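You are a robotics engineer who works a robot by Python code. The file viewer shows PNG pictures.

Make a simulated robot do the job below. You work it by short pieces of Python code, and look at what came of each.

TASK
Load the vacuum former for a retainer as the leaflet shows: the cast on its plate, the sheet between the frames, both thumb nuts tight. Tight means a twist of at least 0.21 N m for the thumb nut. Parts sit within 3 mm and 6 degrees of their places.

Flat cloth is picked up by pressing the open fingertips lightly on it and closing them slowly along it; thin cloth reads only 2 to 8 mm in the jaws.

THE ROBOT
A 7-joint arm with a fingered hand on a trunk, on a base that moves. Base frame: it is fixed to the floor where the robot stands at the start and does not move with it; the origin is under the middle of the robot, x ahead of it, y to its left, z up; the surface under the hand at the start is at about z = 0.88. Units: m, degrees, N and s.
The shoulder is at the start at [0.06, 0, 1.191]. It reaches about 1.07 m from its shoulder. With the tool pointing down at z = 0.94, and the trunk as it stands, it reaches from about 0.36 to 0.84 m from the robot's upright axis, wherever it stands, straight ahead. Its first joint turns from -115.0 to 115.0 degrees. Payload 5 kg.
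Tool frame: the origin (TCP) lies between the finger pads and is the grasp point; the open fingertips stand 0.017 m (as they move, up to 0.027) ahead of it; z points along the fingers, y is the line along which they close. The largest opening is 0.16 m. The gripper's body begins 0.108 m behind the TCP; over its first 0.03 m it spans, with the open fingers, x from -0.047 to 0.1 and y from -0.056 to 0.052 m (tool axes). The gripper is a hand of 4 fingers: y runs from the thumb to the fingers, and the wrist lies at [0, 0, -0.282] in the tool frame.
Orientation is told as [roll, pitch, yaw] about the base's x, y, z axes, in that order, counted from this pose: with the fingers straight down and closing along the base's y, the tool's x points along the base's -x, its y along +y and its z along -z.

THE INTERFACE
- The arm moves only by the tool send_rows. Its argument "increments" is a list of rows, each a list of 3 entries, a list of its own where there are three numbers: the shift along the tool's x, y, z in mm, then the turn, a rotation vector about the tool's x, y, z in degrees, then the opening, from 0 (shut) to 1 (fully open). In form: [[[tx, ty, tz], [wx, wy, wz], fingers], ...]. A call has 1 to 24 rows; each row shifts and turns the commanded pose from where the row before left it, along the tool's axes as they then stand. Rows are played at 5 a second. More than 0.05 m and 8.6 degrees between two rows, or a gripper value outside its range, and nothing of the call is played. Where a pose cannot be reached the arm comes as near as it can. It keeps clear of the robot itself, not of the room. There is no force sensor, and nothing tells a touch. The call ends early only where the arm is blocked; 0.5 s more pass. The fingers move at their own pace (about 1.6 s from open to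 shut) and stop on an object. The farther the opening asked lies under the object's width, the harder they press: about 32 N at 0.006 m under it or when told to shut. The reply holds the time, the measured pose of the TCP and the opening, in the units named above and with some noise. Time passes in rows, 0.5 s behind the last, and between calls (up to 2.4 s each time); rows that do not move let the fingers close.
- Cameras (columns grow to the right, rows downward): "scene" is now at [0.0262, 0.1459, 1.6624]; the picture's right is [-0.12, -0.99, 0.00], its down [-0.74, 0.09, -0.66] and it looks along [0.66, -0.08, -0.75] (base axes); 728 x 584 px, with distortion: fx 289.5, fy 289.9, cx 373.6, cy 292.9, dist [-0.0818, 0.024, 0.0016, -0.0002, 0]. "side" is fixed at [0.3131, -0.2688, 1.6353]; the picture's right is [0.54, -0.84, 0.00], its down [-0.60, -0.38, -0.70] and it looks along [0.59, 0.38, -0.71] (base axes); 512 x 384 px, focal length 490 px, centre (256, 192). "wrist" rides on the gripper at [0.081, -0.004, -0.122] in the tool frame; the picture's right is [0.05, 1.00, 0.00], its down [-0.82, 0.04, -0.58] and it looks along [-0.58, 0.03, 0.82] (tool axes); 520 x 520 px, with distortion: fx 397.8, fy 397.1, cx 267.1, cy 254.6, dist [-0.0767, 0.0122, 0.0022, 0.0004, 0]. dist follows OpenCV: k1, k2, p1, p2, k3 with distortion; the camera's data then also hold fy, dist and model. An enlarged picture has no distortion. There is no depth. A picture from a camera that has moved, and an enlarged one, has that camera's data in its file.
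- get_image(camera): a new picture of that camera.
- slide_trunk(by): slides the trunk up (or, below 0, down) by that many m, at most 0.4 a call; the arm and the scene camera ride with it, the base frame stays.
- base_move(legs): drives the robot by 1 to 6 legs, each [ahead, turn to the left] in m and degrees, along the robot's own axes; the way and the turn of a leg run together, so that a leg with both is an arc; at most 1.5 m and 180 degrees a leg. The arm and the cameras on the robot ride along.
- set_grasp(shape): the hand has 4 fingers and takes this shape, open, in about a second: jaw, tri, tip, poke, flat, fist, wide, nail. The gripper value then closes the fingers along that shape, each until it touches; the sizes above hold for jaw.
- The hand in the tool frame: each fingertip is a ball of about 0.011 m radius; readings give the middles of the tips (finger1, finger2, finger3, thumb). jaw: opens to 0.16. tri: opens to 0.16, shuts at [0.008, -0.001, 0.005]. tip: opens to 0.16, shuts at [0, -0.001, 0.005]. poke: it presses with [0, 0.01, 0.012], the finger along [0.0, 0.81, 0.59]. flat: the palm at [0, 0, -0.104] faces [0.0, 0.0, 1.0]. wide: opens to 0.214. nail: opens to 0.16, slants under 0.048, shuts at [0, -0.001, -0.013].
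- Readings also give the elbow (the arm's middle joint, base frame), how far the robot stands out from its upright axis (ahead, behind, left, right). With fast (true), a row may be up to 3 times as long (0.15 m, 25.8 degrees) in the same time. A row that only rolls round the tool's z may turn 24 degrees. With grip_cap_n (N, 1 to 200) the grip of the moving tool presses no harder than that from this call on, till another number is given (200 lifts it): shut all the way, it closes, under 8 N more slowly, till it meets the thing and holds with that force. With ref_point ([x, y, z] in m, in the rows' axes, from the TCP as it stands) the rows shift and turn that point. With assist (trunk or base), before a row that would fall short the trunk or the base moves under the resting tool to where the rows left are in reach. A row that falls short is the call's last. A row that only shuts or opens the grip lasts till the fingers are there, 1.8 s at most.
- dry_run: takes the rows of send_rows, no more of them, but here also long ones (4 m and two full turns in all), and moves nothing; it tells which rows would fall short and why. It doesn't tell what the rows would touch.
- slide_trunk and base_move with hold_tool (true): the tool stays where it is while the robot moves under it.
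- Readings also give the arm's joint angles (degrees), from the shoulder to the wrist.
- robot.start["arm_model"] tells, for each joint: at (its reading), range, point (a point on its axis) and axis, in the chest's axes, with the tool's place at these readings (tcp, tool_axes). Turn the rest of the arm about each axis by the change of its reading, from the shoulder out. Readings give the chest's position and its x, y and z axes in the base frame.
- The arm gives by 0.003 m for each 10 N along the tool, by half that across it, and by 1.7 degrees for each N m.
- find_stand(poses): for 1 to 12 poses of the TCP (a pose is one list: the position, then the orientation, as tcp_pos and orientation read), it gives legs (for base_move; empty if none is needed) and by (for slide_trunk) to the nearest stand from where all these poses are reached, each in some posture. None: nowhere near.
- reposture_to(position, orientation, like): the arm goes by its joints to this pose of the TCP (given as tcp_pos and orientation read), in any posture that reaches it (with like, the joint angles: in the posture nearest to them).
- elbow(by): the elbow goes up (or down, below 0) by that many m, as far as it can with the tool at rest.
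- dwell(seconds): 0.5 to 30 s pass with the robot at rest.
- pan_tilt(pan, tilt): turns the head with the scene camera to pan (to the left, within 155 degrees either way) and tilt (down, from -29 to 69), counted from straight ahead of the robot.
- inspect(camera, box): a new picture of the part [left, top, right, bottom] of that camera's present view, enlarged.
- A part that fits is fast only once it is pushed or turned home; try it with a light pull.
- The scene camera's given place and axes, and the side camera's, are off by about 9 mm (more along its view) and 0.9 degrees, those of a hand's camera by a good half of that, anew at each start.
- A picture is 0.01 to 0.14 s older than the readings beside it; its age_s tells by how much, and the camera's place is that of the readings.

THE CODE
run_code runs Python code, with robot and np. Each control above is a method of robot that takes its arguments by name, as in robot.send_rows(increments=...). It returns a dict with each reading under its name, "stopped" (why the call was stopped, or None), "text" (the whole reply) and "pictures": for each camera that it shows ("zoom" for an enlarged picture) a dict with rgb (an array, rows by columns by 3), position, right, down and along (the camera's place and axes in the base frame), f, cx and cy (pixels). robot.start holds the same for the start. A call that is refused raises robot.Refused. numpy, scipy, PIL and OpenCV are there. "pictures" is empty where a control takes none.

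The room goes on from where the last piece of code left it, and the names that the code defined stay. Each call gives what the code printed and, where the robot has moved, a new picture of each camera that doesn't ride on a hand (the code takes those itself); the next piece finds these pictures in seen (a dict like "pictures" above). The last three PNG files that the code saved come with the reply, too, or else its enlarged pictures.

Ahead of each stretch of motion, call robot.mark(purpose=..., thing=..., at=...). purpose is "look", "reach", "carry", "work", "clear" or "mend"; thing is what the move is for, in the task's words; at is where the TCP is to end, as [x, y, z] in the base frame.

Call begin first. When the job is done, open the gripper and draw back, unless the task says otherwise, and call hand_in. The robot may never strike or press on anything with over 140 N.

Request:
begin()

```text
The code runs in /workdir/runs/start0.
time: 0.0
tcp_pos: [0.5451, 0.0023, 1.2163]
orientation: [0.0, 0.0, 0.0]
grip_width: 0.1598
shape: jaw
fingertips: [[0.0295, 0.0899, 0.0076], [-0.0007, 0.0899, 0.007], [-0.0296, 0.0905, 0.0069], [0.0001, -0.0921, 0.0039]]
joint angles: [8.6, 8.6, 10.0, 97.5, -27.4, 88.1, -114.1]
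elbow: [0.1563, -0.0064, 1.5692]
trunk travel left (down, up): [-0.8, 0.19]
robot x, y, heading: [0.0013, -0.0014, 0.1]
stands out: [0.606, 0.302, 0.345, 0.345]
chest position: [-0.0002, -0.0, 1.1903]
chest axes: [[1.0, 0.0, 0.0], [0.0, 1.0, -0.0001], [0.0, 0.0001, 1.0]]
head pan, tilt: [-7.2, 48.5]
at 0 s; pictures: scene, side
```

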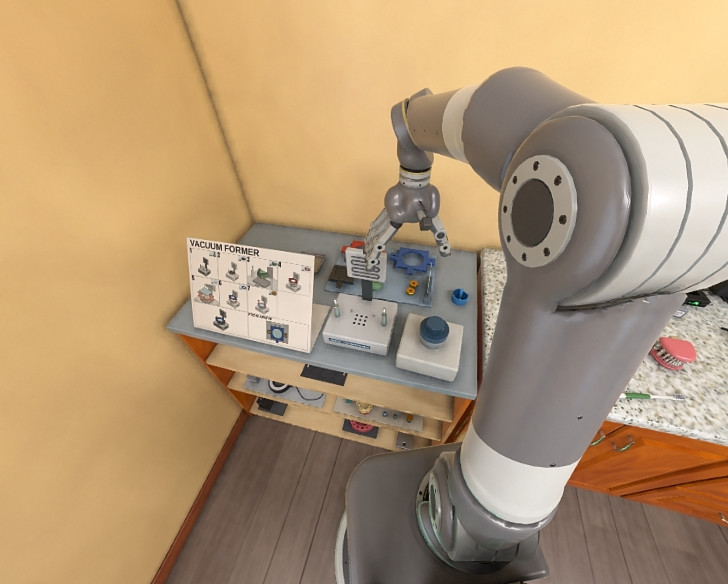

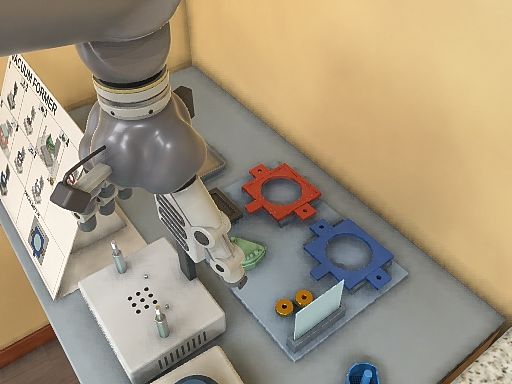

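```python
from PIL import Image
import cv2
print(robot.start.keys())
print(robot.start['arm_model'])
def save(p,name):
    Image.fromarray(p['rgb']).save(name)
r=robot.inspect(camera='scene',box=[180,230,325,360])
print(r['text'])
print({k:v for k,v in r['pictures']['zoom'].items() if k!='rgb'}, r['pictures']['zoom']['rgb'].shape)
save(r['pictures']['zoom'],'leaf.png')
r=robot.inspect(camera='scene',box=[310,230,480,390])
save(r['pictures']['zoom'],'parts.png')
r=robot.get_image(camera='wrist')
save(r['pictures']['wrist'],'wrist.png')
print({k:v for k,v in r['pictures']['wrist'].items() if k!='rgb'})
```

```text
dict_keys(['stopped', 'text', 'time', 'tcp_pos', 'orientation', 'grip_width', 'shape', 'fingertips', 'joint angles', 'elbow', 'trunk travel left (down, up)', 'robot x, y, heading', 'stands out', 'chest position', 'chest axes', 'head pan, tilt', 'pictures', 'arm_model'])
{'at': [8.56, 8.59, 9.95, 97.47, -27.38, 88.15, -114.14], 'range': [[-112.0, 112.0], [-18.0, 155.0], [-147.0, 147.0], [2.0, 147.0], [-164.0, 164.0], [-164.0, 164.0], [-172.0, 172.0]], 'point': [[0.06, -0.0001, -0.0999], [0.06, -0.0001, 0.0001], [0.0771, -0.0027, 0.1148], [0.1562, -0.0077, 0.3768], [0.2879, -0.0048, 0.3803], [0.5449, 0.0029, 0.307], [0.5449, 0.0029, 0.237]], 'axis': [[0.0, 0.0001, -1.0], [0.1488, 0.9889, 0.0001], [0.1476, -0.0223, 0.9888], [-0.0224, 0.9994, 0.0259], [0.9612, 0.0287, -0.2743], [0.3541, 0.7903, -0.5001], [0.0001, 0.0, -1.0]], 'slides': [False, False, False, False, False, False, False], 'tcp': [0.5449, 0.0029, 0.0252], 'tool_axes': [[-1.0, -0.0001, -0.0001], [-0.0001, 1.0, 0.0], [0.0001, 0.0, -1.0]]}
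4.31 times; it has an f, cx and cy of its own
{'position': array([0.0262, 0.1459, 1.6624]), 'right': array([-1.246e-01, -9.922e-01,  1.000e-04]), 'down': array([-0.7434,  0.0933, -0.6623]), 'along': array([ 0.6571, -0.0826, -0.7493]), 'f': 1248.5, 'cx': 902.4, 'cy': 282.5, 'age_s': 0.095} (581, 728, 3)
{'position': array([0.4635, 0.    , 1.3399]), 'right': array([-5.180e-02,  9.987e-01,  9.000e-04]), 'down': array([0.8155, 0.0417, 0.5773]), 'along': array([ 0.5764,  0.0306, -0.8166]), 'f': 397.8, 'cx': 267.1, 'cy': 254.6, 'fy': 397.1, 'dist': array([-0.0767,  0.0122,  0.0022,  0.0004,  0.    ]), 'model': 'radial', 'age_s': 0.1}
at 0 s; pictures: leaf.png, parts.png, wrist.png
```

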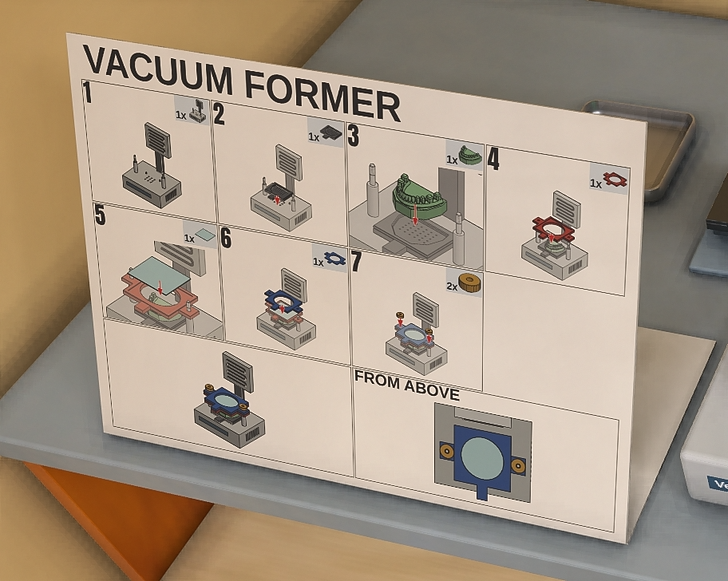

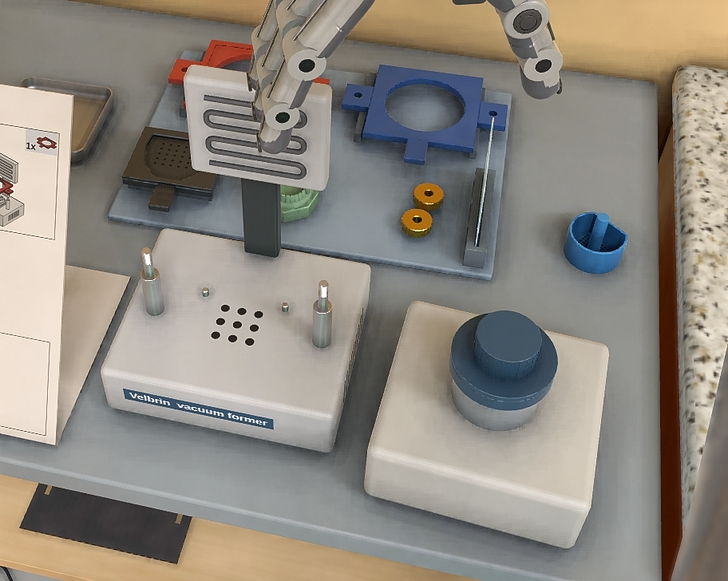

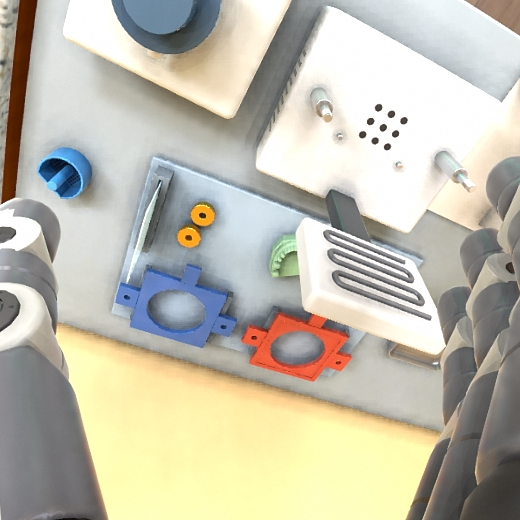

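```python
r=robot.inspect(camera='scene',box=[215,250,285,295]); save(r['pictures']['zoom'],'l1.png'); print(r['text'])
r=robot.inspect(camera='scene',box=[188,272,258,335]); save(r['pictures']['zoom'],'l2.png')
r=robot.inspect(camera='scene',box=[245,285,315,350]); save(r['pictures']['zoom'],'l3.png')
```

```text
9.92 times; it has an f, cx and cy of its own
at 0 s; pictures: l1.png, l2.png, l3.png
```

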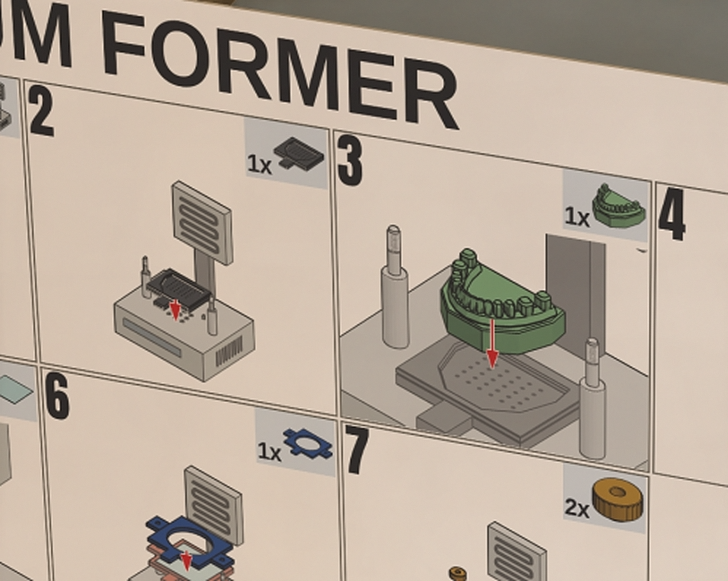

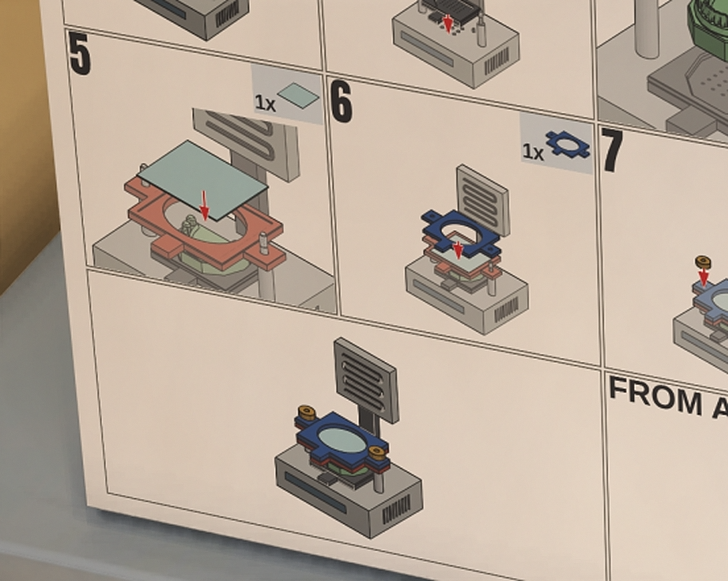

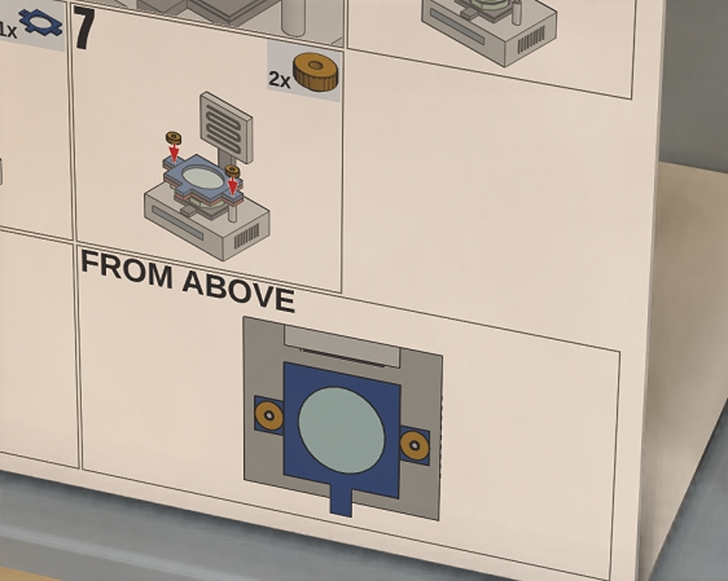

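```python
Z={}
def insp(cam,box,name):
    r=robot.inspect(camera=cam,box=box); p=r['pictures']['zoom']; save(p,name+'.png'); Z[name]=p
    print(name,r['text'],p['rgb'].shape)
    return p
insp('side',[190,150,350,270],'s1')
insp('side',[260,210,420,365],'s2')
insp('side',[70,230,240,384],'s3')
```

```text
s1 3.20 times; it has an f, cx and cy of its own (384, 512, 3)
s2 2.48 times; it has an f, cx and cy of its own (384, 512, 3)
s3 2.49 times; it has an f, cx and cy of its own (384, 512, 3)
at 0 s; pictures: s1.png, s2.png, s3.png
```

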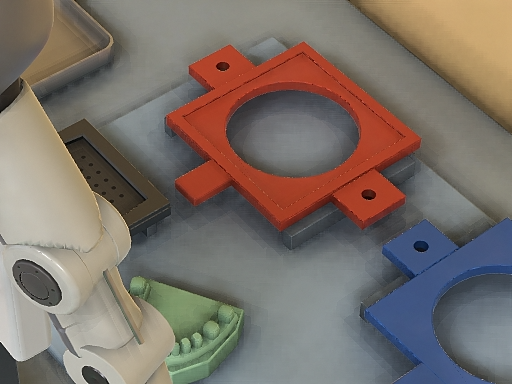

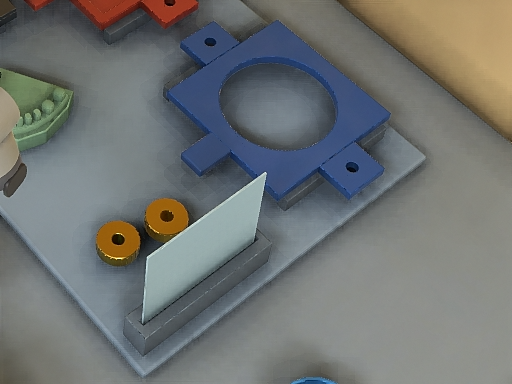

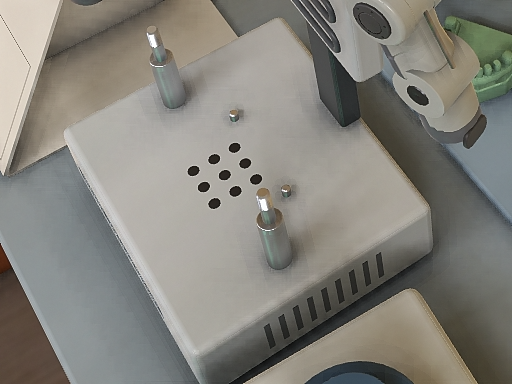

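```python
insp('wrist',[290,50,490,250],'w1')
insp('wrist',[100,150,300,350],'w2')
insp('wrist',[220,210,400,390],'w3')
```

```text
w1 2.47 times; it has an f, cx and cy of its own (520, 520, 3)
w2 2.55 times; it has an f, cx and cy of its own (520, 520, 3)
w3 2.84 times; it has an f, cx and cy of its own (520, 520, 3)
at 0 s; pictures: w1.png, w2.png, w3.png
```

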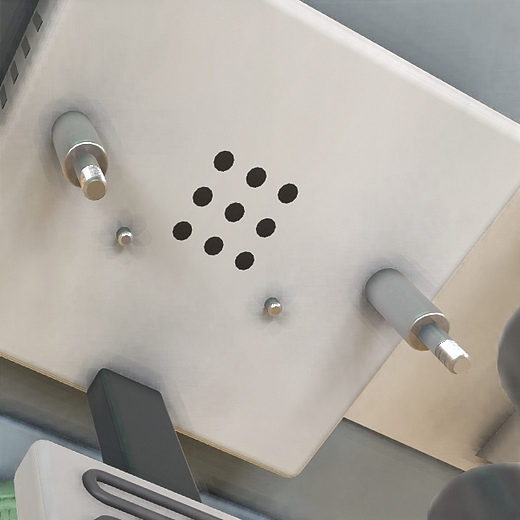

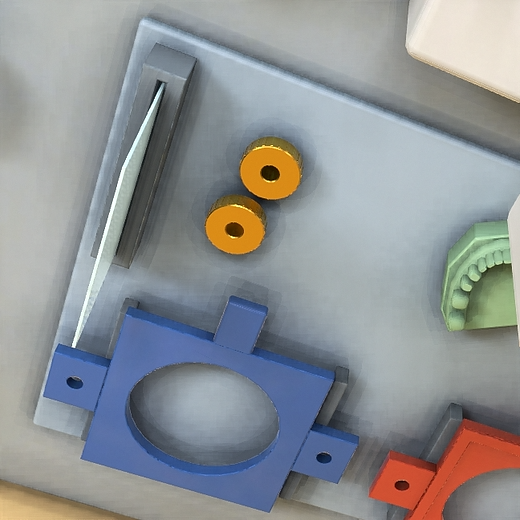

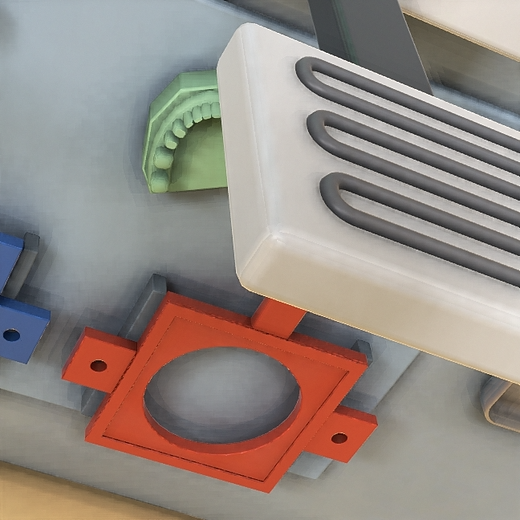

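```python
insp('scene',[320,285,405,360],'c1')
insp('scene',[320,235,390,300],'c2')
insp('scene',[380,240,450,310],'c3')
```

```text
c1 7.72 times; it has an f, cx and cy of its own (581, 728, 3)
c2 8.91 times; it has an f, cx and cy of its own (581, 728, 3)
c3 8.25 times; it has an f, cx and cy of its own (581, 728, 3)
at 0 s; pictures: c1.png, c2.png, c3.png
```

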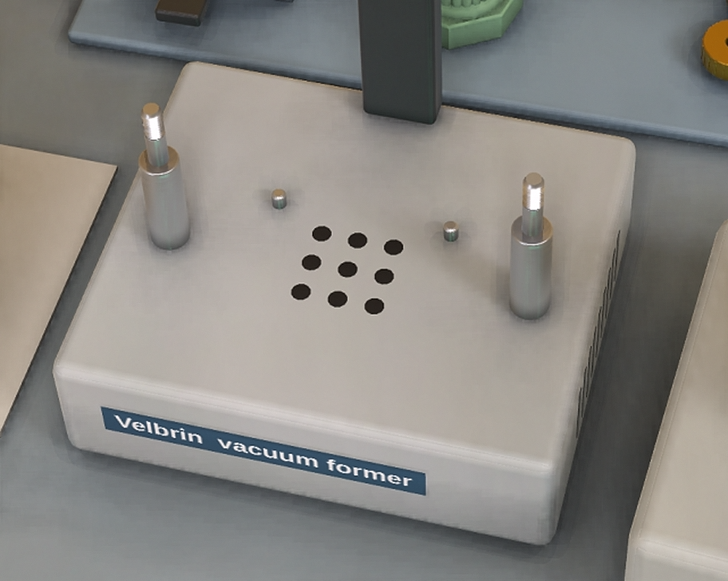

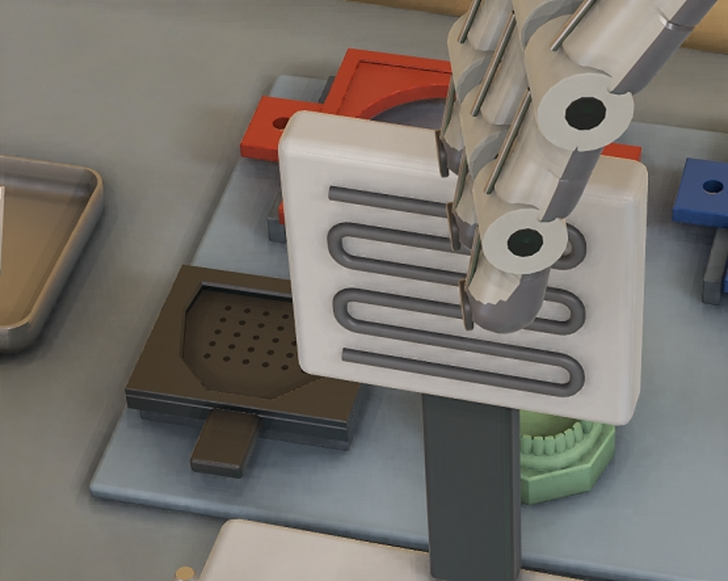

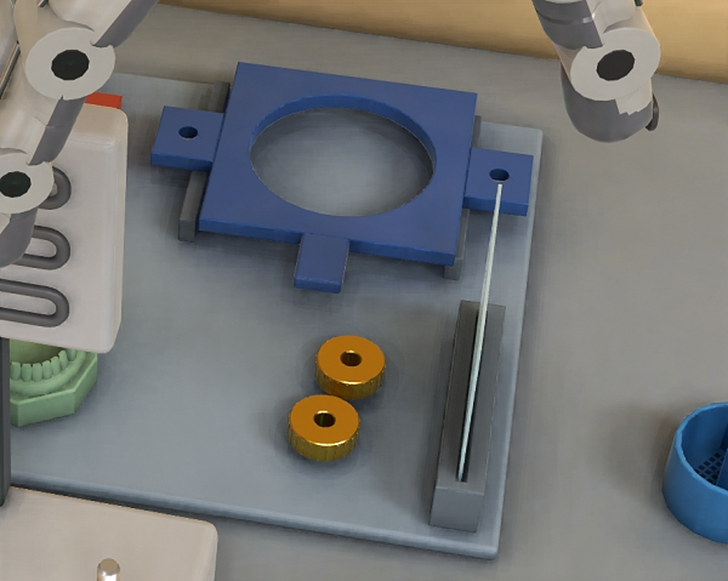

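```python
from scipy.spatial.transform import Rotation as Rot
from scipy.optimize import least_squares
np.set_printoptions(precision=4,suppress=True,linewidth=150)
CAM={}
for k in Z: CAM[k]={'c':'scene','s':'side','w':'wrist'}[k[0]]
OBS=[]
def add(pic,d):
    for k,v in d.items(): OBS.append((pic,k,np.array(v,float)))
add('c1',dict(postL=(151,108),postR=(533,179),pinL=(279,193),pinR=(450,226),hBL=(321,233),hBM=(357,240),hBR=(393,247),hML=(311,262),hMM=(347,269),hMR=(384,276),hFL=(300,291),hFM=(337,298),hFR=(374,306)))
add('w1',dict(postR=(95,189),postL=(460,365),pinR=(125,238),pinL=(274,310),hFR=(223,160),hFM=(256,177),hFL=(288,193),hMR=(202,196),hMM=(234,212),hML=(265,228),hBR=(182,230),hBM=(213,245),hBL=(244,260)))
add('s3',dict(postL=(153,30),postR=(263,192),pinL=(234,113),pinR=(286,188),hFL=(193,171),hML=(214,159),hBL=(234,147),hFM=(204,187),hMM=(224,175),hBM=(245,163),hFR=(215,203),hMR=(235,191),hBR=(256,179)))
add('c3',dict(bL=(187,132),bR=(499,175),nutF=(351,358),nutN=(324,419),bBL=(238,62),bBR=(477,93),bFL=(199,221),bFR=(455,255),shB=(500,184)))
add('w2',dict(bR=(74,382),bL=(323,457),nutN=(270,173),nutF=(234,230),bBR=(81,459),bBL=(271,512),bFR=(128,314),bFL=(333,376),shB=(75,347)))
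add('s2',dict(bL=(210,42),bR=(352,167),nutN=(118,239),nutF=(166,215),bBL=(277,20),bBR=(390,114),bFL=(167,92),bFR=(278,196),shB=(266,173),shF=(147,257)))
add('s1',dict(rL=(222,66),rR=(368,194),rBL=(303,42),rBR=(420,139),rFL=(166,116),rFR=(281,223)))
add('w3',dict(rR=(98,366),rL=(339,438),rBR=(85,440),rBL=(270,492),rFR=(165,301),rFL=(367,362)))
add('c2',dict(rL=(281,123),rBL=(349,49)))
def camRT(p,e):
    R=np.array([p['right'],p['down'],p['along']]).T
    U,_,Vt=np.linalg.svd(R); R=U@Vt
    t=np.array(p['position'])+R@e[:3]
    return R@Rot.from_rotvec(e[3:6]).as_matrix(),t
ERR={c:np.zeros(6) for c in ['scene','side','wrist']}
def proj_e(p,e,X):
    R,t=camRT(p,e); x=(np.atleast_2d(X)-t)@R
    u=x[:,:2]/x[:,2:3]
    if 'dist' in p:
        k1,k2,p1,p2,k3=p['dist']; r2=(u**2).sum(1); a,b=u[:,0],u[:,1]; s=1+k1*r2+k2*r2**2+k3*r2**3
        u=np.c_[a*s+2*p1*a*b+p2*(r2+2*a*a), b*s+p1*(r2+2*b*b)+2*p2*a*b]
    return u*[p['f'],p.get('fy',p['f'])]+[p['cx'],p['cy']]
def proj(pic,X): return proj_e(Z[pic],ERR[CAM[pic]],X)
def ray(pic,uv):
    p=Z[pic]; R,t=camRT(p,ERR[CAM[pic]])
    if 'dist' in p:
        K=np.array([[p['f'],0,p['cx']],[0,p.get('fy',p['f']),p['cy']],[0,0,1]])
        u=cv2.undistortPoints(np.array([[uv]],float),K,np.array(p['dist']))[0,0]
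    else: u=(np.array(uv,float)-[p['cx'],p['cy']])/p['f']
    d=R@np.r_[u,1]; return t,d/np.linalg.norm(d)
def onz(pic,uv,z):
    t,d=ray(pic,uv); return t+d*(z-t[2])/d[2]
def tri(*obs):
    A=np.zeros((3,3)); b=np.zeros(3)
    for pic,uv in obs:
        t,d=ray(pic,uv); M=np.eye(3)-np.outer(d,d); A+=M; b+=M@t
    return np.linalg.solve(A,b)
P={}
def bundle(verbose=True):
    ids=[k for k in dict.fromkeys(o[1] for o in OBS) if sum(o[1]==k for o in OBS)>1]
    X0=np.array([tri(*[(o[0],o[2]) for o in OBS if o[1]==k]) for k in ids])
    cams=list(ERR); sig={'scene':(.006,.009),'side':(.006,.009),'wrist':(.003,.005)}
    pics=list(dict.fromkeys(o[0] for o in OBS))
    G={p:([ids.index(o[1]) for o in OBS if o[0]==p and o[1] in ids],np.array([o[2] for o in OBS if o[0]==p and o[1] in ids])) for p in pics}
    def res(v):
        E={c:v[6*i:6*i+6] for i,c in enumerate(cams)}; X=v[18:].reshape(-1,3); r=[]
        for p in pics:
            ii,uv=G[p]
            if len(ii): r.append(((proj_e(Z[p],E[CAM[p]],X[ii])-uv)/1.0).ravel())
        for c in cams: r.append(E[c][:3]/sig[c][0]); r.append(E[c][3:]/sig[c][1])
        return np.concatenate(r)
    s=least_squares(res,np.r_[np.concatenate([ERR[c] for c in cams]),X0.ravel()],loss='soft_l1',x_scale=0.001)
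    for i,c in enumerate(cams): ERR[c]=s.x[6*i:6*i+6]
    for k,x in zip(ids,s.x[18:].reshape(-1,3)): P[k]=x
    if verbose:
        for c in cams: print(c,ERR[c][:3]*1000,np.degrees(ERR[c][3:]))
        for k in ids: print(k,P[k],[round(float(np.linalg.norm(proj(o[0],P[k])[0]-o[2])),1) for o in OBS if o[1]==k])
bundle()
```

```text
scene [-1.2203  0.8192  4.8783] [ 1.0831 -0.2482  0.6806]
side [-0.8085  0.0662 -7.709 ] [0.0747 0.037  0.1471]
wrist [0.0293 0.2598 0.1714] [ 0.3535  0.0159 -0.2026]
postL [0.6066 0.1938 1.0156] [0.4, 0.3, 0.8]
postR [0.5523 0.054  1.0147] [0.2, 0.3, 0.6]
pinL [0.6175 0.1487 0.9434] [0.2, 0.5, 0.4]
pinR [0.5908 0.0809 0.9428] [0.3, 0.4, 0.3]
hBL [0.5988 0.1333 0.9376] [0.1, 0.3, 0.4]
hBM [0.5933 0.119  0.9372] [0.1, 0.2, 0.2]
hBR [0.5879 0.1049 0.9371] [0.0, 0.0, 0.1]
hML [0.585  0.1387 0.9371] [0.3, 0.5, 0.4]
hMM [0.5792 0.1246 0.9373] [0.1, 0.4, 0.6]
hMR [0.5736 0.1102 0.9374] [0.2, 0.2, 0.3]
hFL [0.5704 0.1443 0.9377] [0.1, 0.3, 0.7]
hFM [0.565  0.13   0.9375] [0.1, 0.3, 0.6]
hFR [0.5595 0.1157 0.937 ] [0.1, 0.3, 0.6]
bL [ 0.9075 -0.0428  0.9028] [0.8, 1.3, 0.2]
bR [ 0.856  -0.1844  0.9023] [0.6, 0.9, 0.4]
nutF [ 0.7505 -0.0885  0.898 ] [0.3, 0.3, 0.6]
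nutN [ 0.7164 -0.0689  0.897 ] [0.2, 0.3, 0.1]
bBL [ 0.9584 -0.0774  0.9019] [0.4, 1.0, 0.4]
bBR [ 0.9176 -0.1899  0.9019] [0.1, 0.5, 0.6]
bFL [ 0.8458 -0.0373  0.9007] [0.5, 1.8, 0.6]
bFR [ 0.8055 -0.1492  0.9015] [1.0, 1.2, 0.1]
shB [ 0.764  -0.1483  0.9811] [0.6, 0.7, 0.3]
rL [0.9794 0.1466 0.9038] [0.5, 0.8, 0.3]
rR [0.9264 0.0044 0.9053] [0.0, 0.0]
rBL [1.0281 0.1111 0.9058] [0.4, 1.2, 0.5]
rBR [ 0.988  -0.001   0.9052] [0.3, 0.3]
rFL [0.9175 0.1521 0.9033] [0.8, 0.5]
rFR [0.8741 0.0376 0.9073] [0.4, 0.3]
at 0 s; pictures: none, as the robot has not moved
```

```python
def frame(L,R):
    c=(L+R)/2; v=(L-R)*[1,1,0]; v/=np.linalg.norm(v); u=np.cross(v,[0,0,1]); return c*[1,1,0],np.array([u,v,[0,0,1]]).T
Fo,FR=frame(P['postL'],P['postR']); print(Fo,np.degrees(np.arctan2(FR[1,0],FR[0,0])))
def F(X): return (np.array(X)-Fo)@FR
def onplane(pic,uv,p0,n):
    t,d=ray(pic,uv); return t+d*((p0-t)@n)/(d@n)
for k in P: print(k,F(P[k]))
print('shoulderL',F(tri(('c1',(159,158)),('w1',(429,331)),('s3',(161,59)))))
print('shoulderR',F(tri(('c1',(532,229)),('w1',(86,161)),('s3',(269,219)))))
print('heater top R front',F(tri(('c2',(640,180)),('w3',(272,236)))))
print('heater bot R front',F(tri(('c2',(625,422)),('w3',(248,25)))))
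print('heater coil',F(tri(('c2',(583,380)),('w3',(299,68)))))
print('column FR',F(onz('c1',(435,123),.937)),F(onz('w1',(104,369),.937)),'FL',F(onz('c1',(364,114),.937)),F(onz('w1',(160,391),.937)))
print('former corners',[F(onz('c1',p,.935)) for p in [(188,62),(635,140),(553,468),(54,368)]])
print('former bottom',F(tri(('c1',(550,545)),('s3',(200,440)))))
print('shF',F(onz('s2',(147,257),.9811)))
print('tray corner',F(tri(('c3',(495,552)),('w2',(143,18)),('s2',(144,375)))))
print('tray corner2',F(tri(('c3',(542,128)),('w2',(35,422)),('s2',(424,155)))))
print('sheet slot front',F(tri(('c3',(461,479)),('w2',(163,83)),('s2',(142,322)))))
print('holder top front L',F(tri(('c3',(436,487)),('w2',(196,58)),('s2',(126,316)))))
print('holder top front R',F(tri(('c3',(484,492)),('w2',(154,43)),('s2',(141,334)))))
print('blue tab',F(tri(('c3',(295,278)),('w2',(268,305)),('s2',(182,155)))),F(tri(('c3',(342,284)),('w2',(231,296)),('s2',(197,172)))))
print('cast back R top',F(tri(('w3',(152,192)),('s1',(243,311)))))
```

```text
[0.5795 0.1239 0.    ] -21.231048876645175
postL [-0.      0.075   1.0156]
postR [ 0.     -0.075   1.0147]
pinL [0.0264 0.0369 0.9434]
pinR [ 0.0261 -0.036   0.9428]
hBL [0.0146 0.0157 0.9376]
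hBM [0.0147 0.0005 0.9372]
hBR [ 0.0147 -0.0147  0.9371]
hML [-0.0003  0.0158  0.9371]
hMM [-0.0005  0.0005  0.9373]
hMR [-0.0006 -0.0149  0.9374]
hFL [-0.0159  0.0158  0.9377]
hFM [-0.0157  0.0005  0.9375]
hFR [-0.0156 -0.0148  0.937 ]
bL [ 0.3662 -0.0366  0.9028]
bR [ 0.3694 -0.1873  0.9023]
nutF [ 0.2363 -0.136   0.898 ]
nutN [ 0.1974 -0.1301  0.897 ]
bBL [ 0.4261 -0.0504  0.9019]
bBR [ 0.4288 -0.17    0.9019]
bFL [ 0.3066 -0.0538  0.9007]
bFR [ 0.3096 -0.1727  0.9015]
shB [ 0.2705 -0.1869  0.9811]
rL [0.3646 0.166  0.9038]
rR [0.3667 0.0143 0.9053]
rBL [0.4228 0.1506 0.9058]
rBR [0.426  0.0316 0.9052]
rFL [0.3049 0.1487 0.9033]
rFR [0.3059 0.0263 0.9073]
shoulderL [-0.0007  0.0748  0.9863]
shoulderR [-0.0012 -0.0754  0.9861]
heater top R front [ 0.0735 -0.0619  1.1489]
heater bot R front [ 0.0783 -0.0567  1.0404]
heater coil [ 0.076  -0.0427  1.0592]
column FR [ 0.0836 -0.0152  0.937 ] [ 0.0826 -0.0128  0.937 ] FL [0.0816 0.0158 0.937 ] [0.0816 0.0159 0.937 ]
former corners [array([0.0949, 0.0998, 0.935 ]), array([ 0.0954, -0.0999,  0.935 ]), array([-0.0714, -0.0996,  0.935 ]), array([-0.0719,  0.0998,  0.935 ])]
former bottom [-0.0836 -0.1106  0.8842]
shF [ 0.1692 -0.1885  0.9811]
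tray corner [ 0.1547 -0.2113  0.8782]
tray corner2 [ 0.435  -0.204   0.8803]
sheet slot front [ 0.1678 -0.1917  0.9058]
holder top front L [ 0.1571 -0.1821  0.9061]
holder top front R [ 0.1544 -0.2009  0.9123]
blue tab [ 0.2773 -0.1042  0.8996] [ 0.2733 -0.1253  0.9058]
cast back R top [ 0.2519 -0.0061  0.8943]
at 0 s; pictures: none, as the robot has not moved
```

```python
def insp(cam,box,name):
    r=robot.inspect(camera=cam,box=box); p=r['pictures']['zoom']; save(p,name+'.png'); Z[name]=p; CAM[name]=cam
    return p
insp('side',[200,180,285,275],'s4')
insp('side',[236,155,326,225],'s5')
insp('side',[268,275,358,360],'s6')
print('plate BL',F(tri(('c2',(183,266)),('s1',(84,119)))))
for z in [0.9,]:
    print([F(onz('c2',p,z)) for p in [(183,266),(125,390),(347,420),(192,458),(244,463),(212,410),(260,416)]])
    print([F(onz('s1',p,z)) for p in [(84,119),(169,203)]])
```

```text
plate BL [0.2585 0.1774 0.9056]
[array([0.2642, 0.1799, 0.9   ]), array([0.185 , 0.1784, 0.9   ]), array([0.1891, 0.0826, 0.9   ]), array([0.1537, 0.1381, 0.9   ]), array([0.1558, 0.1165, 0.9   ]), array([0.182, 0.139, 0.9  ]), array([0.1831, 0.1184, 0.9   ])]
[array([0.2614, 0.1824, 0.9   ]), array([0.2634, 0.087 , 0.9   ])]
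at 0 s; pictures: s4.png, s5.png, s6.png
```

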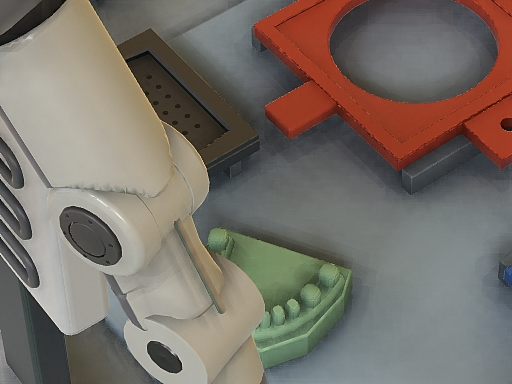

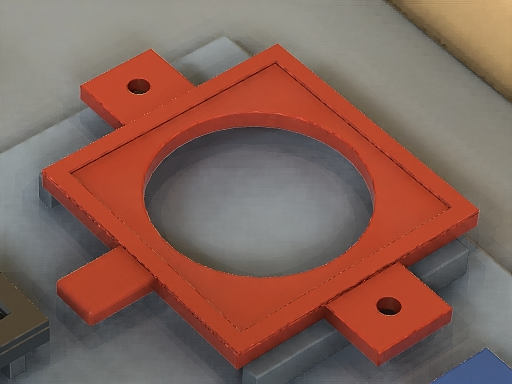

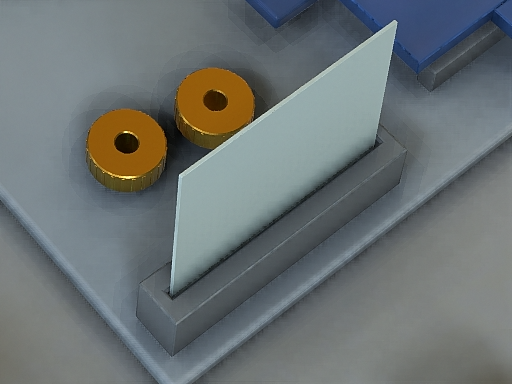

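```python
z=0.9045
print('red outer',[F(onz('s5',p,z)) for p in [(277,44),(478,212),(238,355),(42,170)]])
print('red recess',[F(onz('s5',p,z)) for p in [(276,62),(450,209),(240,335),(70,171)]])
for z in [0.9025]:
    print('holes',[F(onz('s5',p,z)) for p in [(139,86),(389,305),(377,305),(401,305)]])
    print('earR',[F(onz('s5',p,z)) for p in [(401,263),(452,310),(380,354),(329,307)]])
    print('tab',[F(onz('s5',p,z)) for p in [(119,248),(57,283),(90,314),(153,279)]])
def vert(pic,uv,X):
    t,d=ray(pic,uv); s=((X-t)[:2]@d[:2])/(d[:2]@d[:2]); return (t+d*s)[2]
print('red corner bottom',vert('s5',(238,368),onz('s5',(238,355),.9045)))
print('ear bottom',vert('s5',(380,366),onz('s5',(380,354),.9025)))
print('tab bottom',vert('s5',(90,326),onz('s5',(90,314),.9025)))
print('rail top',vert('s5',(249,380),onz('s5',(238,355),.9045)))
print('sheet',[F(onz('s6',p,.9811)) for p in [(179,174),(183,177),(393,20),(397,22)]])
print('holder top',[F(onz('s6',p,.903)) for p in [(137,286),(176,323),(407,152)]], vert('s6',(173,355),onz('s6',(176,323),.903)))
print('nut',[F(onz('s6',p,.897)) for p in [(126,142),(86,143),(166,142),(215,100),(175,101),(255,100),(114,142),(138,142)]],vert('s6',(126,192),onz('s6',(126,176),.897)))
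print(robot.start['text'])
```

```text
red outer [array([0.4244, 0.1515, 0.9045]), array([0.4263, 0.0311, 0.9045]), array([0.3074, 0.0285, 0.9045]), array([0.3052, 0.1489, 0.9045])]
red recess [array([0.4173, 0.1433, 0.9045]), array([0.4187, 0.0386, 0.9045]), array([0.3141, 0.0357, 0.9045]), array([0.3137, 0.142 , 0.9045])]
holes [array([0.3654, 0.1666, 0.9025]), array([0.3689, 0.0159, 0.9025]), array([0.3653, 0.0185, 0.9025]), array([0.3725, 0.0132, 0.9025])]
earR [array([0.3864, 0.0295, 0.9025]), array([0.386 , 0.0001, 0.9025]), array([ 0.3506, -0.0006,  0.9025]), array([0.3504, 0.0284, 0.9025])]
tab [array([0.3056, 0.099 , 0.9025]), array([0.2762, 0.0982, 0.9025]), array([0.277 , 0.0782, 0.9025]), array([0.3064, 0.0785, 0.9025])]
red corner bottom 0.8973185018338874
ear bottom 0.8959154470588385
tab bottom 0.8958552932268212
rail top 0.890958436403137
sheet [array([ 0.1693, -0.1882,  0.9811]), array([ 0.1697, -0.1899,  0.9811]), array([ 0.27  , -0.1858,  0.9811]), array([ 0.2705, -0.1873,  0.9811])]
holder top [array([ 0.161 , -0.1814,  0.903 ]), array([ 0.1632, -0.2008,  0.903 ]), array([ 0.2779, -0.1993,  0.903 ])] 0.8785795413919392
nut [array([ 0.1975, -0.13  ,  0.897 ]), array([ 0.1849, -0.1213,  0.897 ]), array([ 0.2098, -0.1391,  0.897 ]), array([ 0.237, -0.136,  0.897]), array([ 0.2242, -0.1271,  0.897 ]), array([ 0.2495, -0.1453,  0.897 ]), array([ 0.1938, -0.1273,  0.897 ]), array([ 0.2012, -0.1327,  0.897 ])] 0.8854000075452285
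time: 0.0
tcp_pos: [0.5451, 0.0023, 1.2163]
orientation: [0.0, 0.0, 0.0]
grip_width: 0.1598
shape: jaw
fingertips: [[0.0295, 0.0899, 0.0076], [-0.0007, 0.0899, 0.007], [-0.0296, 0.0905, 0.0069], [0.0001, -0.0921, 0.0039]]
joint angles: [8.6, 8.6, 10.0, 97.5, -27.4, 88.1, -114.1]
elbow: [0.1563, -0.0064, 1.5692]
trunk travel left (down, up): [-0.8, 0.19]
robot x, y, heading: [0.0013, -0.0014, 0.1]
stands out: [0.606, 0.302, 0.345, 0.345]
chest position: [-0.0002, -0.0, 1.1903]
chest axes: [[1.0, 0.0, 0.0], [0.0, 1.0, -0.0001], [0.0, 0.0001, 1.0]]
head pan, tilt: [-7.2, 48.5]
at 0 s; pictures: none, as the robot has not moved
```

```python
insp('scene',[345,165,475,275],'c4')
insp('scene',[370,60,540,200],'c5')
insp('side',[0,0,300,300],'s7')
for k in ['scene','side']:
    Z['full_'+k]=robot.start['pictures'][k]; CAM['full_'+k]=k
Z['w0']=robot.get_image(camera='wrist')['pictures']['wrist']; CAM['w0']='wrist'
print('leaf top right',F(tri(('full_scene',(314,255)),('full_side',(83,190)))))
print('leaf top left',F(tri(('full_scene',(187,238)),('full_side',(10,55)))))
print('leaf bottom right',F(onz('full_scene',(311,352),.878)),F(onz('full_side',(54,300),.878)))
print('leaf bottom left',F(onz('full_scene',(195,327),.878)))
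print('leaf foot back right',F(onz('full_scene',(331,306),.878)))
print('cup',F(tri(('full_scene',(460,294)),('w0',(64,176)))))
print('pot knob',F(tri(('full_scene',(435,323)),('w0',(160,-2)))))
print('table corners',[F(onz('full_scene',p,.877)) for p in [(167,327),(476,395),(478,252),(254,222)]])
print('heater top back R',F(onz('w3',(241,283),1.149)),'L',F(onz('c2',(297,111),1.149)),F(onz('c2',(645,160),1.149)))
print('shoulder',F([.06,0,1.191]))
print('base front',onz('full_scene',(400,452),.25),onz('full_scene',(400,452),.1),onz('full_scene',(350,470),.25))
```

```text
leaf top right [-0.0077  0.0983  1.1579]
leaf top left [0.0199 0.5428 1.1416]
leaf bottom right [-0.1136  0.1308  0.878 ] [-0.1189  0.1344  0.878 ]
leaf bottom left [-0.1196  0.5585  0.878 ]
leaf foot back right [0.0774 0.1319 0.878 ]
cup [ 0.208  -0.302   0.9085]
pot knob [-0.0282 -0.222   1.0255]
table corners [array([-0.1436,  0.6592,  0.877 ]), array([-0.1372, -0.3701,  0.877 ]), array([ 0.5031, -0.375 ,  0.877 ]), array([0.4971, 0.6811, 0.877 ])]
heater top back R [ 0.0875 -0.063   1.149 ] L [0.0833 0.0511 1.149 ] [ 0.0844 -0.0603  1.149 ]
shoulder [-0.4393 -0.3036  1.191 ]
base front [0.3447 0.0023 0.25  ] [ 0.3784 -0.0131  0.1   ] [0.3023 0.229  0.25  ]
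at 0 s; pictures: c4.png, c5.png, s7.png
```

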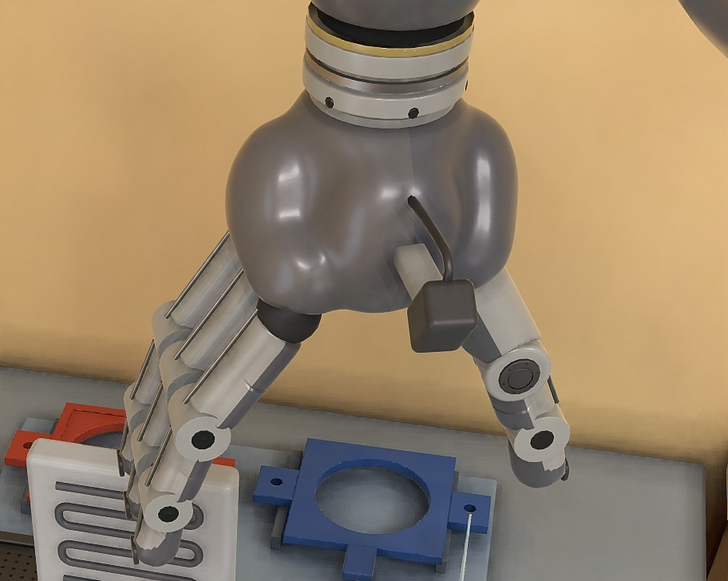

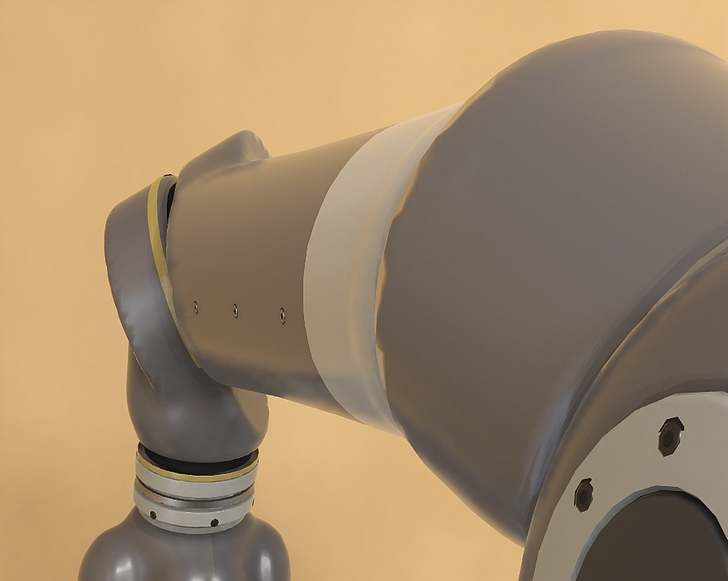

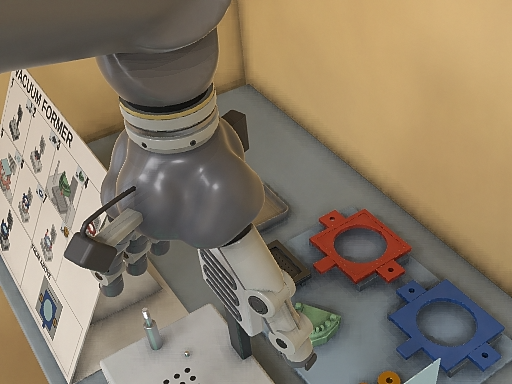

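```python
insp('scene',[290,240,370,360],'c6')
insp('side',[0,40,160,320],'s8')
insp('wrist',[380,20,520,260],'w4')
```

```text
at 0 s; pictures: c6.png, s8.png, w4.png
```

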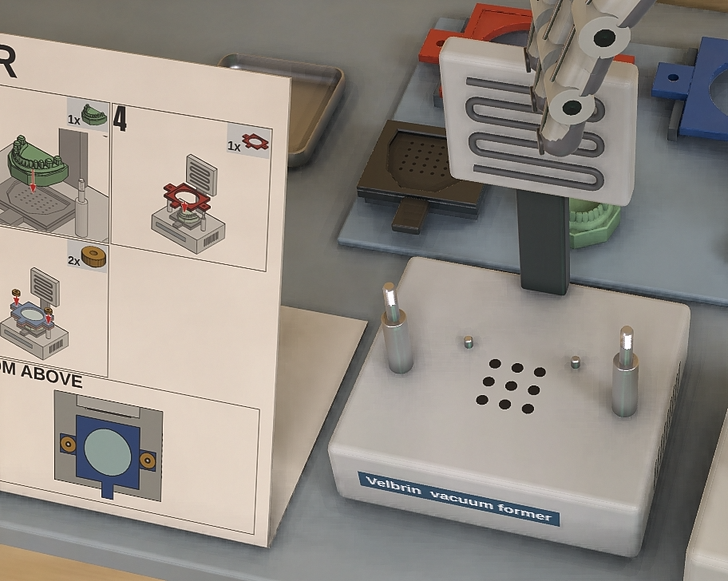

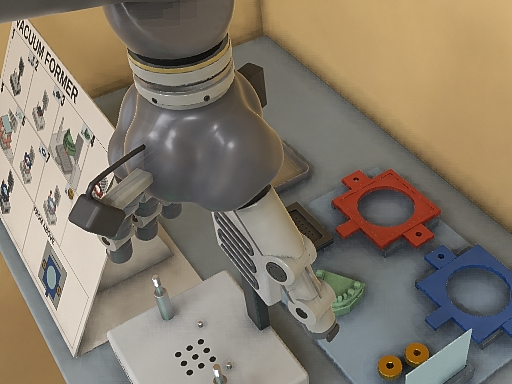

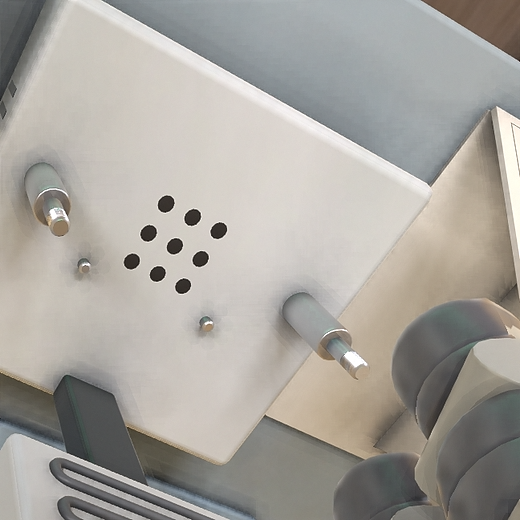

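```python
U=FR[:,0];V=FR[:,1];UP=np.array([0,0,1.])
def B(x): return Fo+FR@np.array(x,float)
b=tri(('c6',(268,547)),('s8',(74,357)),('w4',(496,107))); print('leaf bottom R',F(b))
b2=onz('c6',(367,322),b[2]); print('foot back',F(b2))
print('top R',F(onplane('c6',(291,77),b,V)))
print('top L',F(tri(('leaf' if 'leaf' in Z else 'full_scene',(187,238)),('s8',(17,18)))))
# finger joints in tool frame at start
def ori2R(o):
    return Rot.from_euler('xyz',o,degrees=True).as_matrix()@np.diag([-1.,1,-1])
R0=ori2R(robot.start['orientation']); p0=np.array(robot.start['tcp_pos'])
T=lambda X:(X-p0)@R0
print('f1 joints',[T(onplane('c4',p,p0+R0[:,0]*0.041,R0[:,0])) for p in [(168,513),(203,440),(290,322),(155,548)]])
print('thumb joints',T(tri(('c4',(541,440)),('s7',(287,340)))),[T(onplane('c4',p,p0+R0[:,0]*0.012,R0[:,0])) for p in [(541,440),(518,378),(490,290)]])
print('cam body',T(tri(('c4',(443,318)),('s7',(90,250)))))
AM=robot.start['arm_model']
A_at=np.array(AM['at']);A_pt=np.array(AM['point']);A_ax=np.array(AM['axis']);A_rng=np.array(AM['range'])
A_ax/=np.linalg.norm(A_ax,axis=1)[:,None]
def fk(q,chest=(0,0,1.1903)):
    R=np.eye(3);t=np.zeros(3);pts=[]
    for i in range(7):
        pts.append(R@A_pt[i]+t)
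        Ri=Rot.from_rotvec(A_ax[i]*np.radians(q[i]-A_at[i])).as_matrix()
        t=t+R@(A_pt[i]-Ri@A_pt[i]);R=R@Ri
    return R@np.array(AM['tcp'])+t+chest,R@np.array(AM['tool_axes']).T,np.array(pts)+chest
print(fk(A_at))
```

```text
leaf bottom R [-0.1194  0.1317  0.8811]
foot back [0.072  0.1322 0.8811]
top R [0.0355 0.1317 1.1427]
top L [0.0263 0.5515 1.1376]
f1 joints [array([ 0.041 ,  0.0883, -0.0217]), array([ 0.041 ,  0.0734, -0.0593]), array([ 0.041 ,  0.0398, -0.1127]), array([ 0.041 ,  0.0942, -0.0023])]
thumb joints [ 0.0049 -0.0871 -0.0142] [array([ 0.012 , -0.085 , -0.0183]), array([ 0.012 , -0.0685, -0.054 ]), array([ 0.012 , -0.0492, -0.0998])]
cam body [ 0.0881 -0.0035 -0.1435]
(array([0.5449, 0.0029, 1.2155]), array([[-1.    , -0.0001,  0.0001],
       [-0.0001,  1.    ,  0.    ],
       [-0.0001,  0.    , -1.    ]]), array([[ 0.06  , -0.0001,  1.0904],
       [ 0.06  , -0.0001,  1.1904],
       [ 0.0771, -0.0027,  1.3051],
       [ 0.1562, -0.0077,  1.5671],
       [ 0.2879, -0.0048,  1.5706],
       [ 0.5449,  0.0029,  1.4973],
       [ 0.5449,  0.0029,  1.4273]]))
at 0 s; pictures: none, as the robot has not moved
```

```python
insp('scene',[220,360,560,584],'c7')
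def R2ori(R): return Rot.from_matrix(R@np.diag([-1.,1,-1])).as_euler('xyz',degrees=True)
def RF(yaw=0,lean=0,leandir=180):
    # tool down, yawed in former frame, wrist leaning toward leandir (deg in F) by lean
    d=np.array([np.cos(np.radians(leandir)),np.sin(np.radians(leandir)),0]); ax=np.cross([0,0,1],d)
    return FR@Rot.from_rotvec(ax*np.radians(lean)).as_matrix()@Rot.from_euler('z',yaw,degrees=True).as_matrix()@np.diag([-1.,1,-1])
for nm,x,R in [('plate',[.207,.13,.905],RF(90)),('red',[.30,.09,.905],RF(90)),('blue',[.30,-.11,.905],RF(90)),('redtab',[.29,.09,.905],RF(0,20))]:
    print(nm,B(x),robot.find_stand(poses=[list(B(x))+list(R2ori(R))])['text'])
```

```text
plate [0.8195 0.1701 0.905 ] legs: [[0.0, 63.4], [0.3354, 0.0], [0.0, -63.4]]
by: 0.0
red [0.8917 0.0991 0.905 ] legs: [[0.0, 63.4], [0.3354, 0.0], [0.0, -63.4]]
by: 0.0
blue [ 0.8193 -0.0873  0.905 ] legs: [[0.0, 45.0], [0.1061, 0.0], [0.0, -45.0]]
by: 0.0
redtab [0.8824 0.1028 0.905 ] legs: [[0.0, 63.4], [0.3354, 0.0], [0.0, -63.4]]
by: 0.0
at 0 s; pictures: scene, side, c7.png
```

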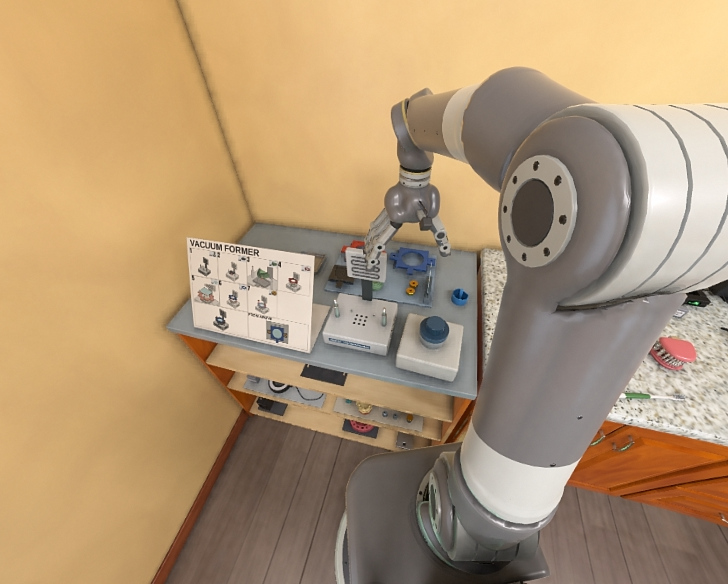

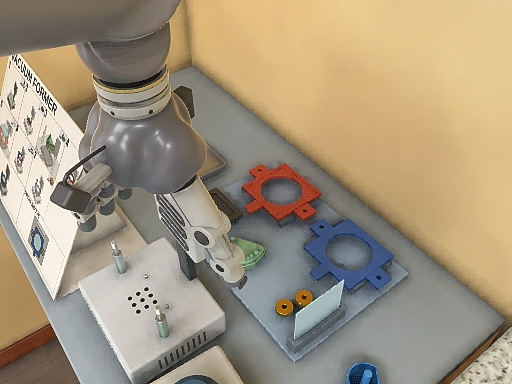

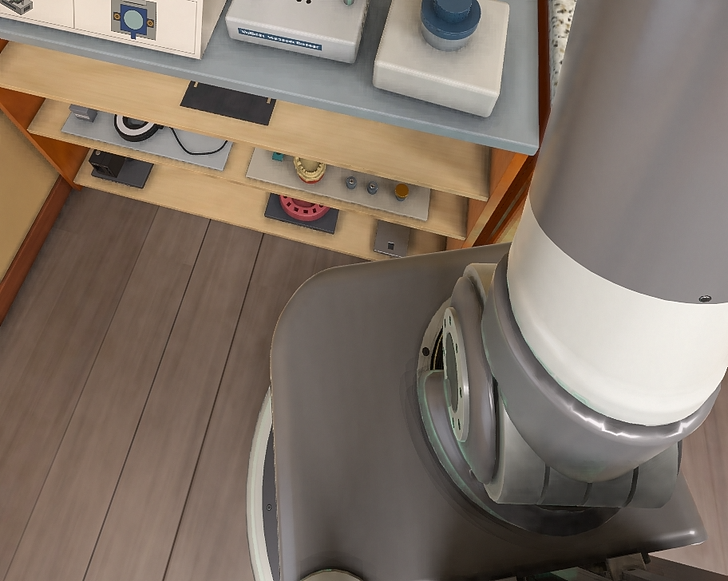

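```python
for z in [0,0.03,0.06]:
    print(z,'cab bottom',[F(onz('c7',p,z)) for p in [(73,187),(160,206),(263,233),(370,259)]])
print('wall foot',[F(onz('c7',p,0)) for p in [(73,190),(0,325)]])
for z in [0.1,0.2,0.3,0.4]:
    print(z,'base rim',[(onz('c7',p,z)[:2],np.linalg.norm(onz('c7',p,z)[:2]).round(3)) for p in [(270,388),(254,440),(247,510),(252,575)]])
for z in [1.0,1.06,1.09]:
    print(z,'carriage',[onz('c7',p,z)[:2] for p in [(500,245),(330,268),(285,305),(271,350),(280,570),(705,540)]])
print('right counter',[F(onz('full_scene',p,.88)) for p in [(485,250),(487,360),(620,420),(727,440)]])
print('table edge',[F(onz('c7',p,.877)) for p in [(0,33),(270,90),(535,150)]])
print('shelf2 edge at u=-0.12',[F(onplane('c7',p,B([-.12,0,0]),U)) for p in [(0,88),(490,200),(28,130),(465,237),(73,185)]])
for nm,x,R in [('red',[.30,.09,.905],RF(90)),]:
    r=robot.find_stand(poses=[list(B(x))+list(R2ori(R)),list(B([-.066,0,.99]))+list(R2ori(R)),list(B([.22,-.188,.96]))+list(R2ori(RF(90,45,270))),list(B([-.03,0,1.005]))+list(R2ori(RF(180,45,180)))])
    print(r['text'])
```

```text
0 cab bottom [array([-0.1291,  0.6728,  0.    ]), array([-0.1188,  0.4134,  0.    ]), array([-0.1178,  0.1178,  0.    ]), array([-0.1122, -0.1696,  0.    ])]
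0.03 cab bottom [array([-0.1362,  0.6574,  0.03  ]), array([-0.1261,  0.4027,  0.03  ]), array([-0.1251,  0.1124,  0.03  ]), array([-0.1196, -0.1698,  0.03  ])]
0.06 cab bottom [array([-0.1433,  0.642 ,  0.06  ]), array([-0.1334,  0.392 ,  0.06  ]), array([-0.1324,  0.1071,  0.06  ]), array([-0.127 , -0.1699,  0.06  ])]
wall foot [array([-0.1364,  0.6685,  0.    ]), array([-0.4639,  0.6736,  0.    ])]
0.1 base rim [(array([0.1747, 0.2705]), np.float64(0.322)), (array([0.0951, 0.3081]), np.float64(0.322)), (array([-0.0049,  0.3259]), np.float64(0.326)), (array([-0.0906,  0.3199]), np.float64(0.333))]
0.2 base rim [(array([0.1654, 0.2625]), np.float64(0.31)), (array([0.0908, 0.2977]), np.float64(0.311)), (array([-0.0028,  0.3144]), np.float64(0.314)), (array([-0.083 ,  0.3088]), np.float64(0.32))]
0.3 base rim [(array([0.156 , 0.2546]), np.float64(0.299)), (array([0.0866, 0.2874]), np.float64(0.3)), (array([-0.0006,  0.3029]), np.float64(0.303)), (array([-0.0753,  0.2977]), np.float64(0.307))]
0.4 base rim [(array([0.1467, 0.2467]), np.float64(0.287)), (array([0.0823, 0.277 ]), np.float64(0.289)), (array([0.0016, 0.2914]), np.float64(0.291)), (array([-0.0676,  0.2866]), np.float64(0.294))]
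1.0 carriage [array([ 0.1765, -0.0445]), array([0.1789, 0.1327]), array([0.1528, 0.1805]), array([0.1185, 0.1963]), array([-0.0218,  0.1984]), array([-0.0491, -0.1341])]
1.06 carriage [array([ 0.1631, -0.0271]), array([0.1652, 0.134 ]), array([0.1415, 0.1774]), array([0.1104, 0.1918]), array([-0.0171,  0.1937]), array([-0.042 , -0.1085])]
1.09 carriage [array([ 0.1563, -0.0183]), array([0.1584, 0.1346]), array([0.1359, 0.1759]), array([0.1063, 0.1896]), array([-0.0148,  0.1913]), array([-0.0384, -0.0957])]
right counter [array([ 0.5202, -0.4039,  0.88  ]), array([-0.0189, -0.4007,  0.88  ]), array([-0.1272, -0.7556,  0.88  ]), array([-0.1184, -1.0094,  0.88  ])]
table edge [array([-0.1474,  0.4643,  0.877 ]), array([-0.1425,  0.0122,  0.877 ]), array([-0.1442, -0.3674,  0.877 ])]
shelf2 edge at u=-0.12 [array([-0.12  ,  0.6326,  0.572 ]), array([-0.12  , -0.3587,  0.6002]), array([-0.12  ,  0.6637,  0.3545]), array([-0.12  , -0.3517,  0.3757]), array([-0.12  ,  0.6847, -0.0174])]
legs: None
by: None
at 0 s; pictures: scene, side
```

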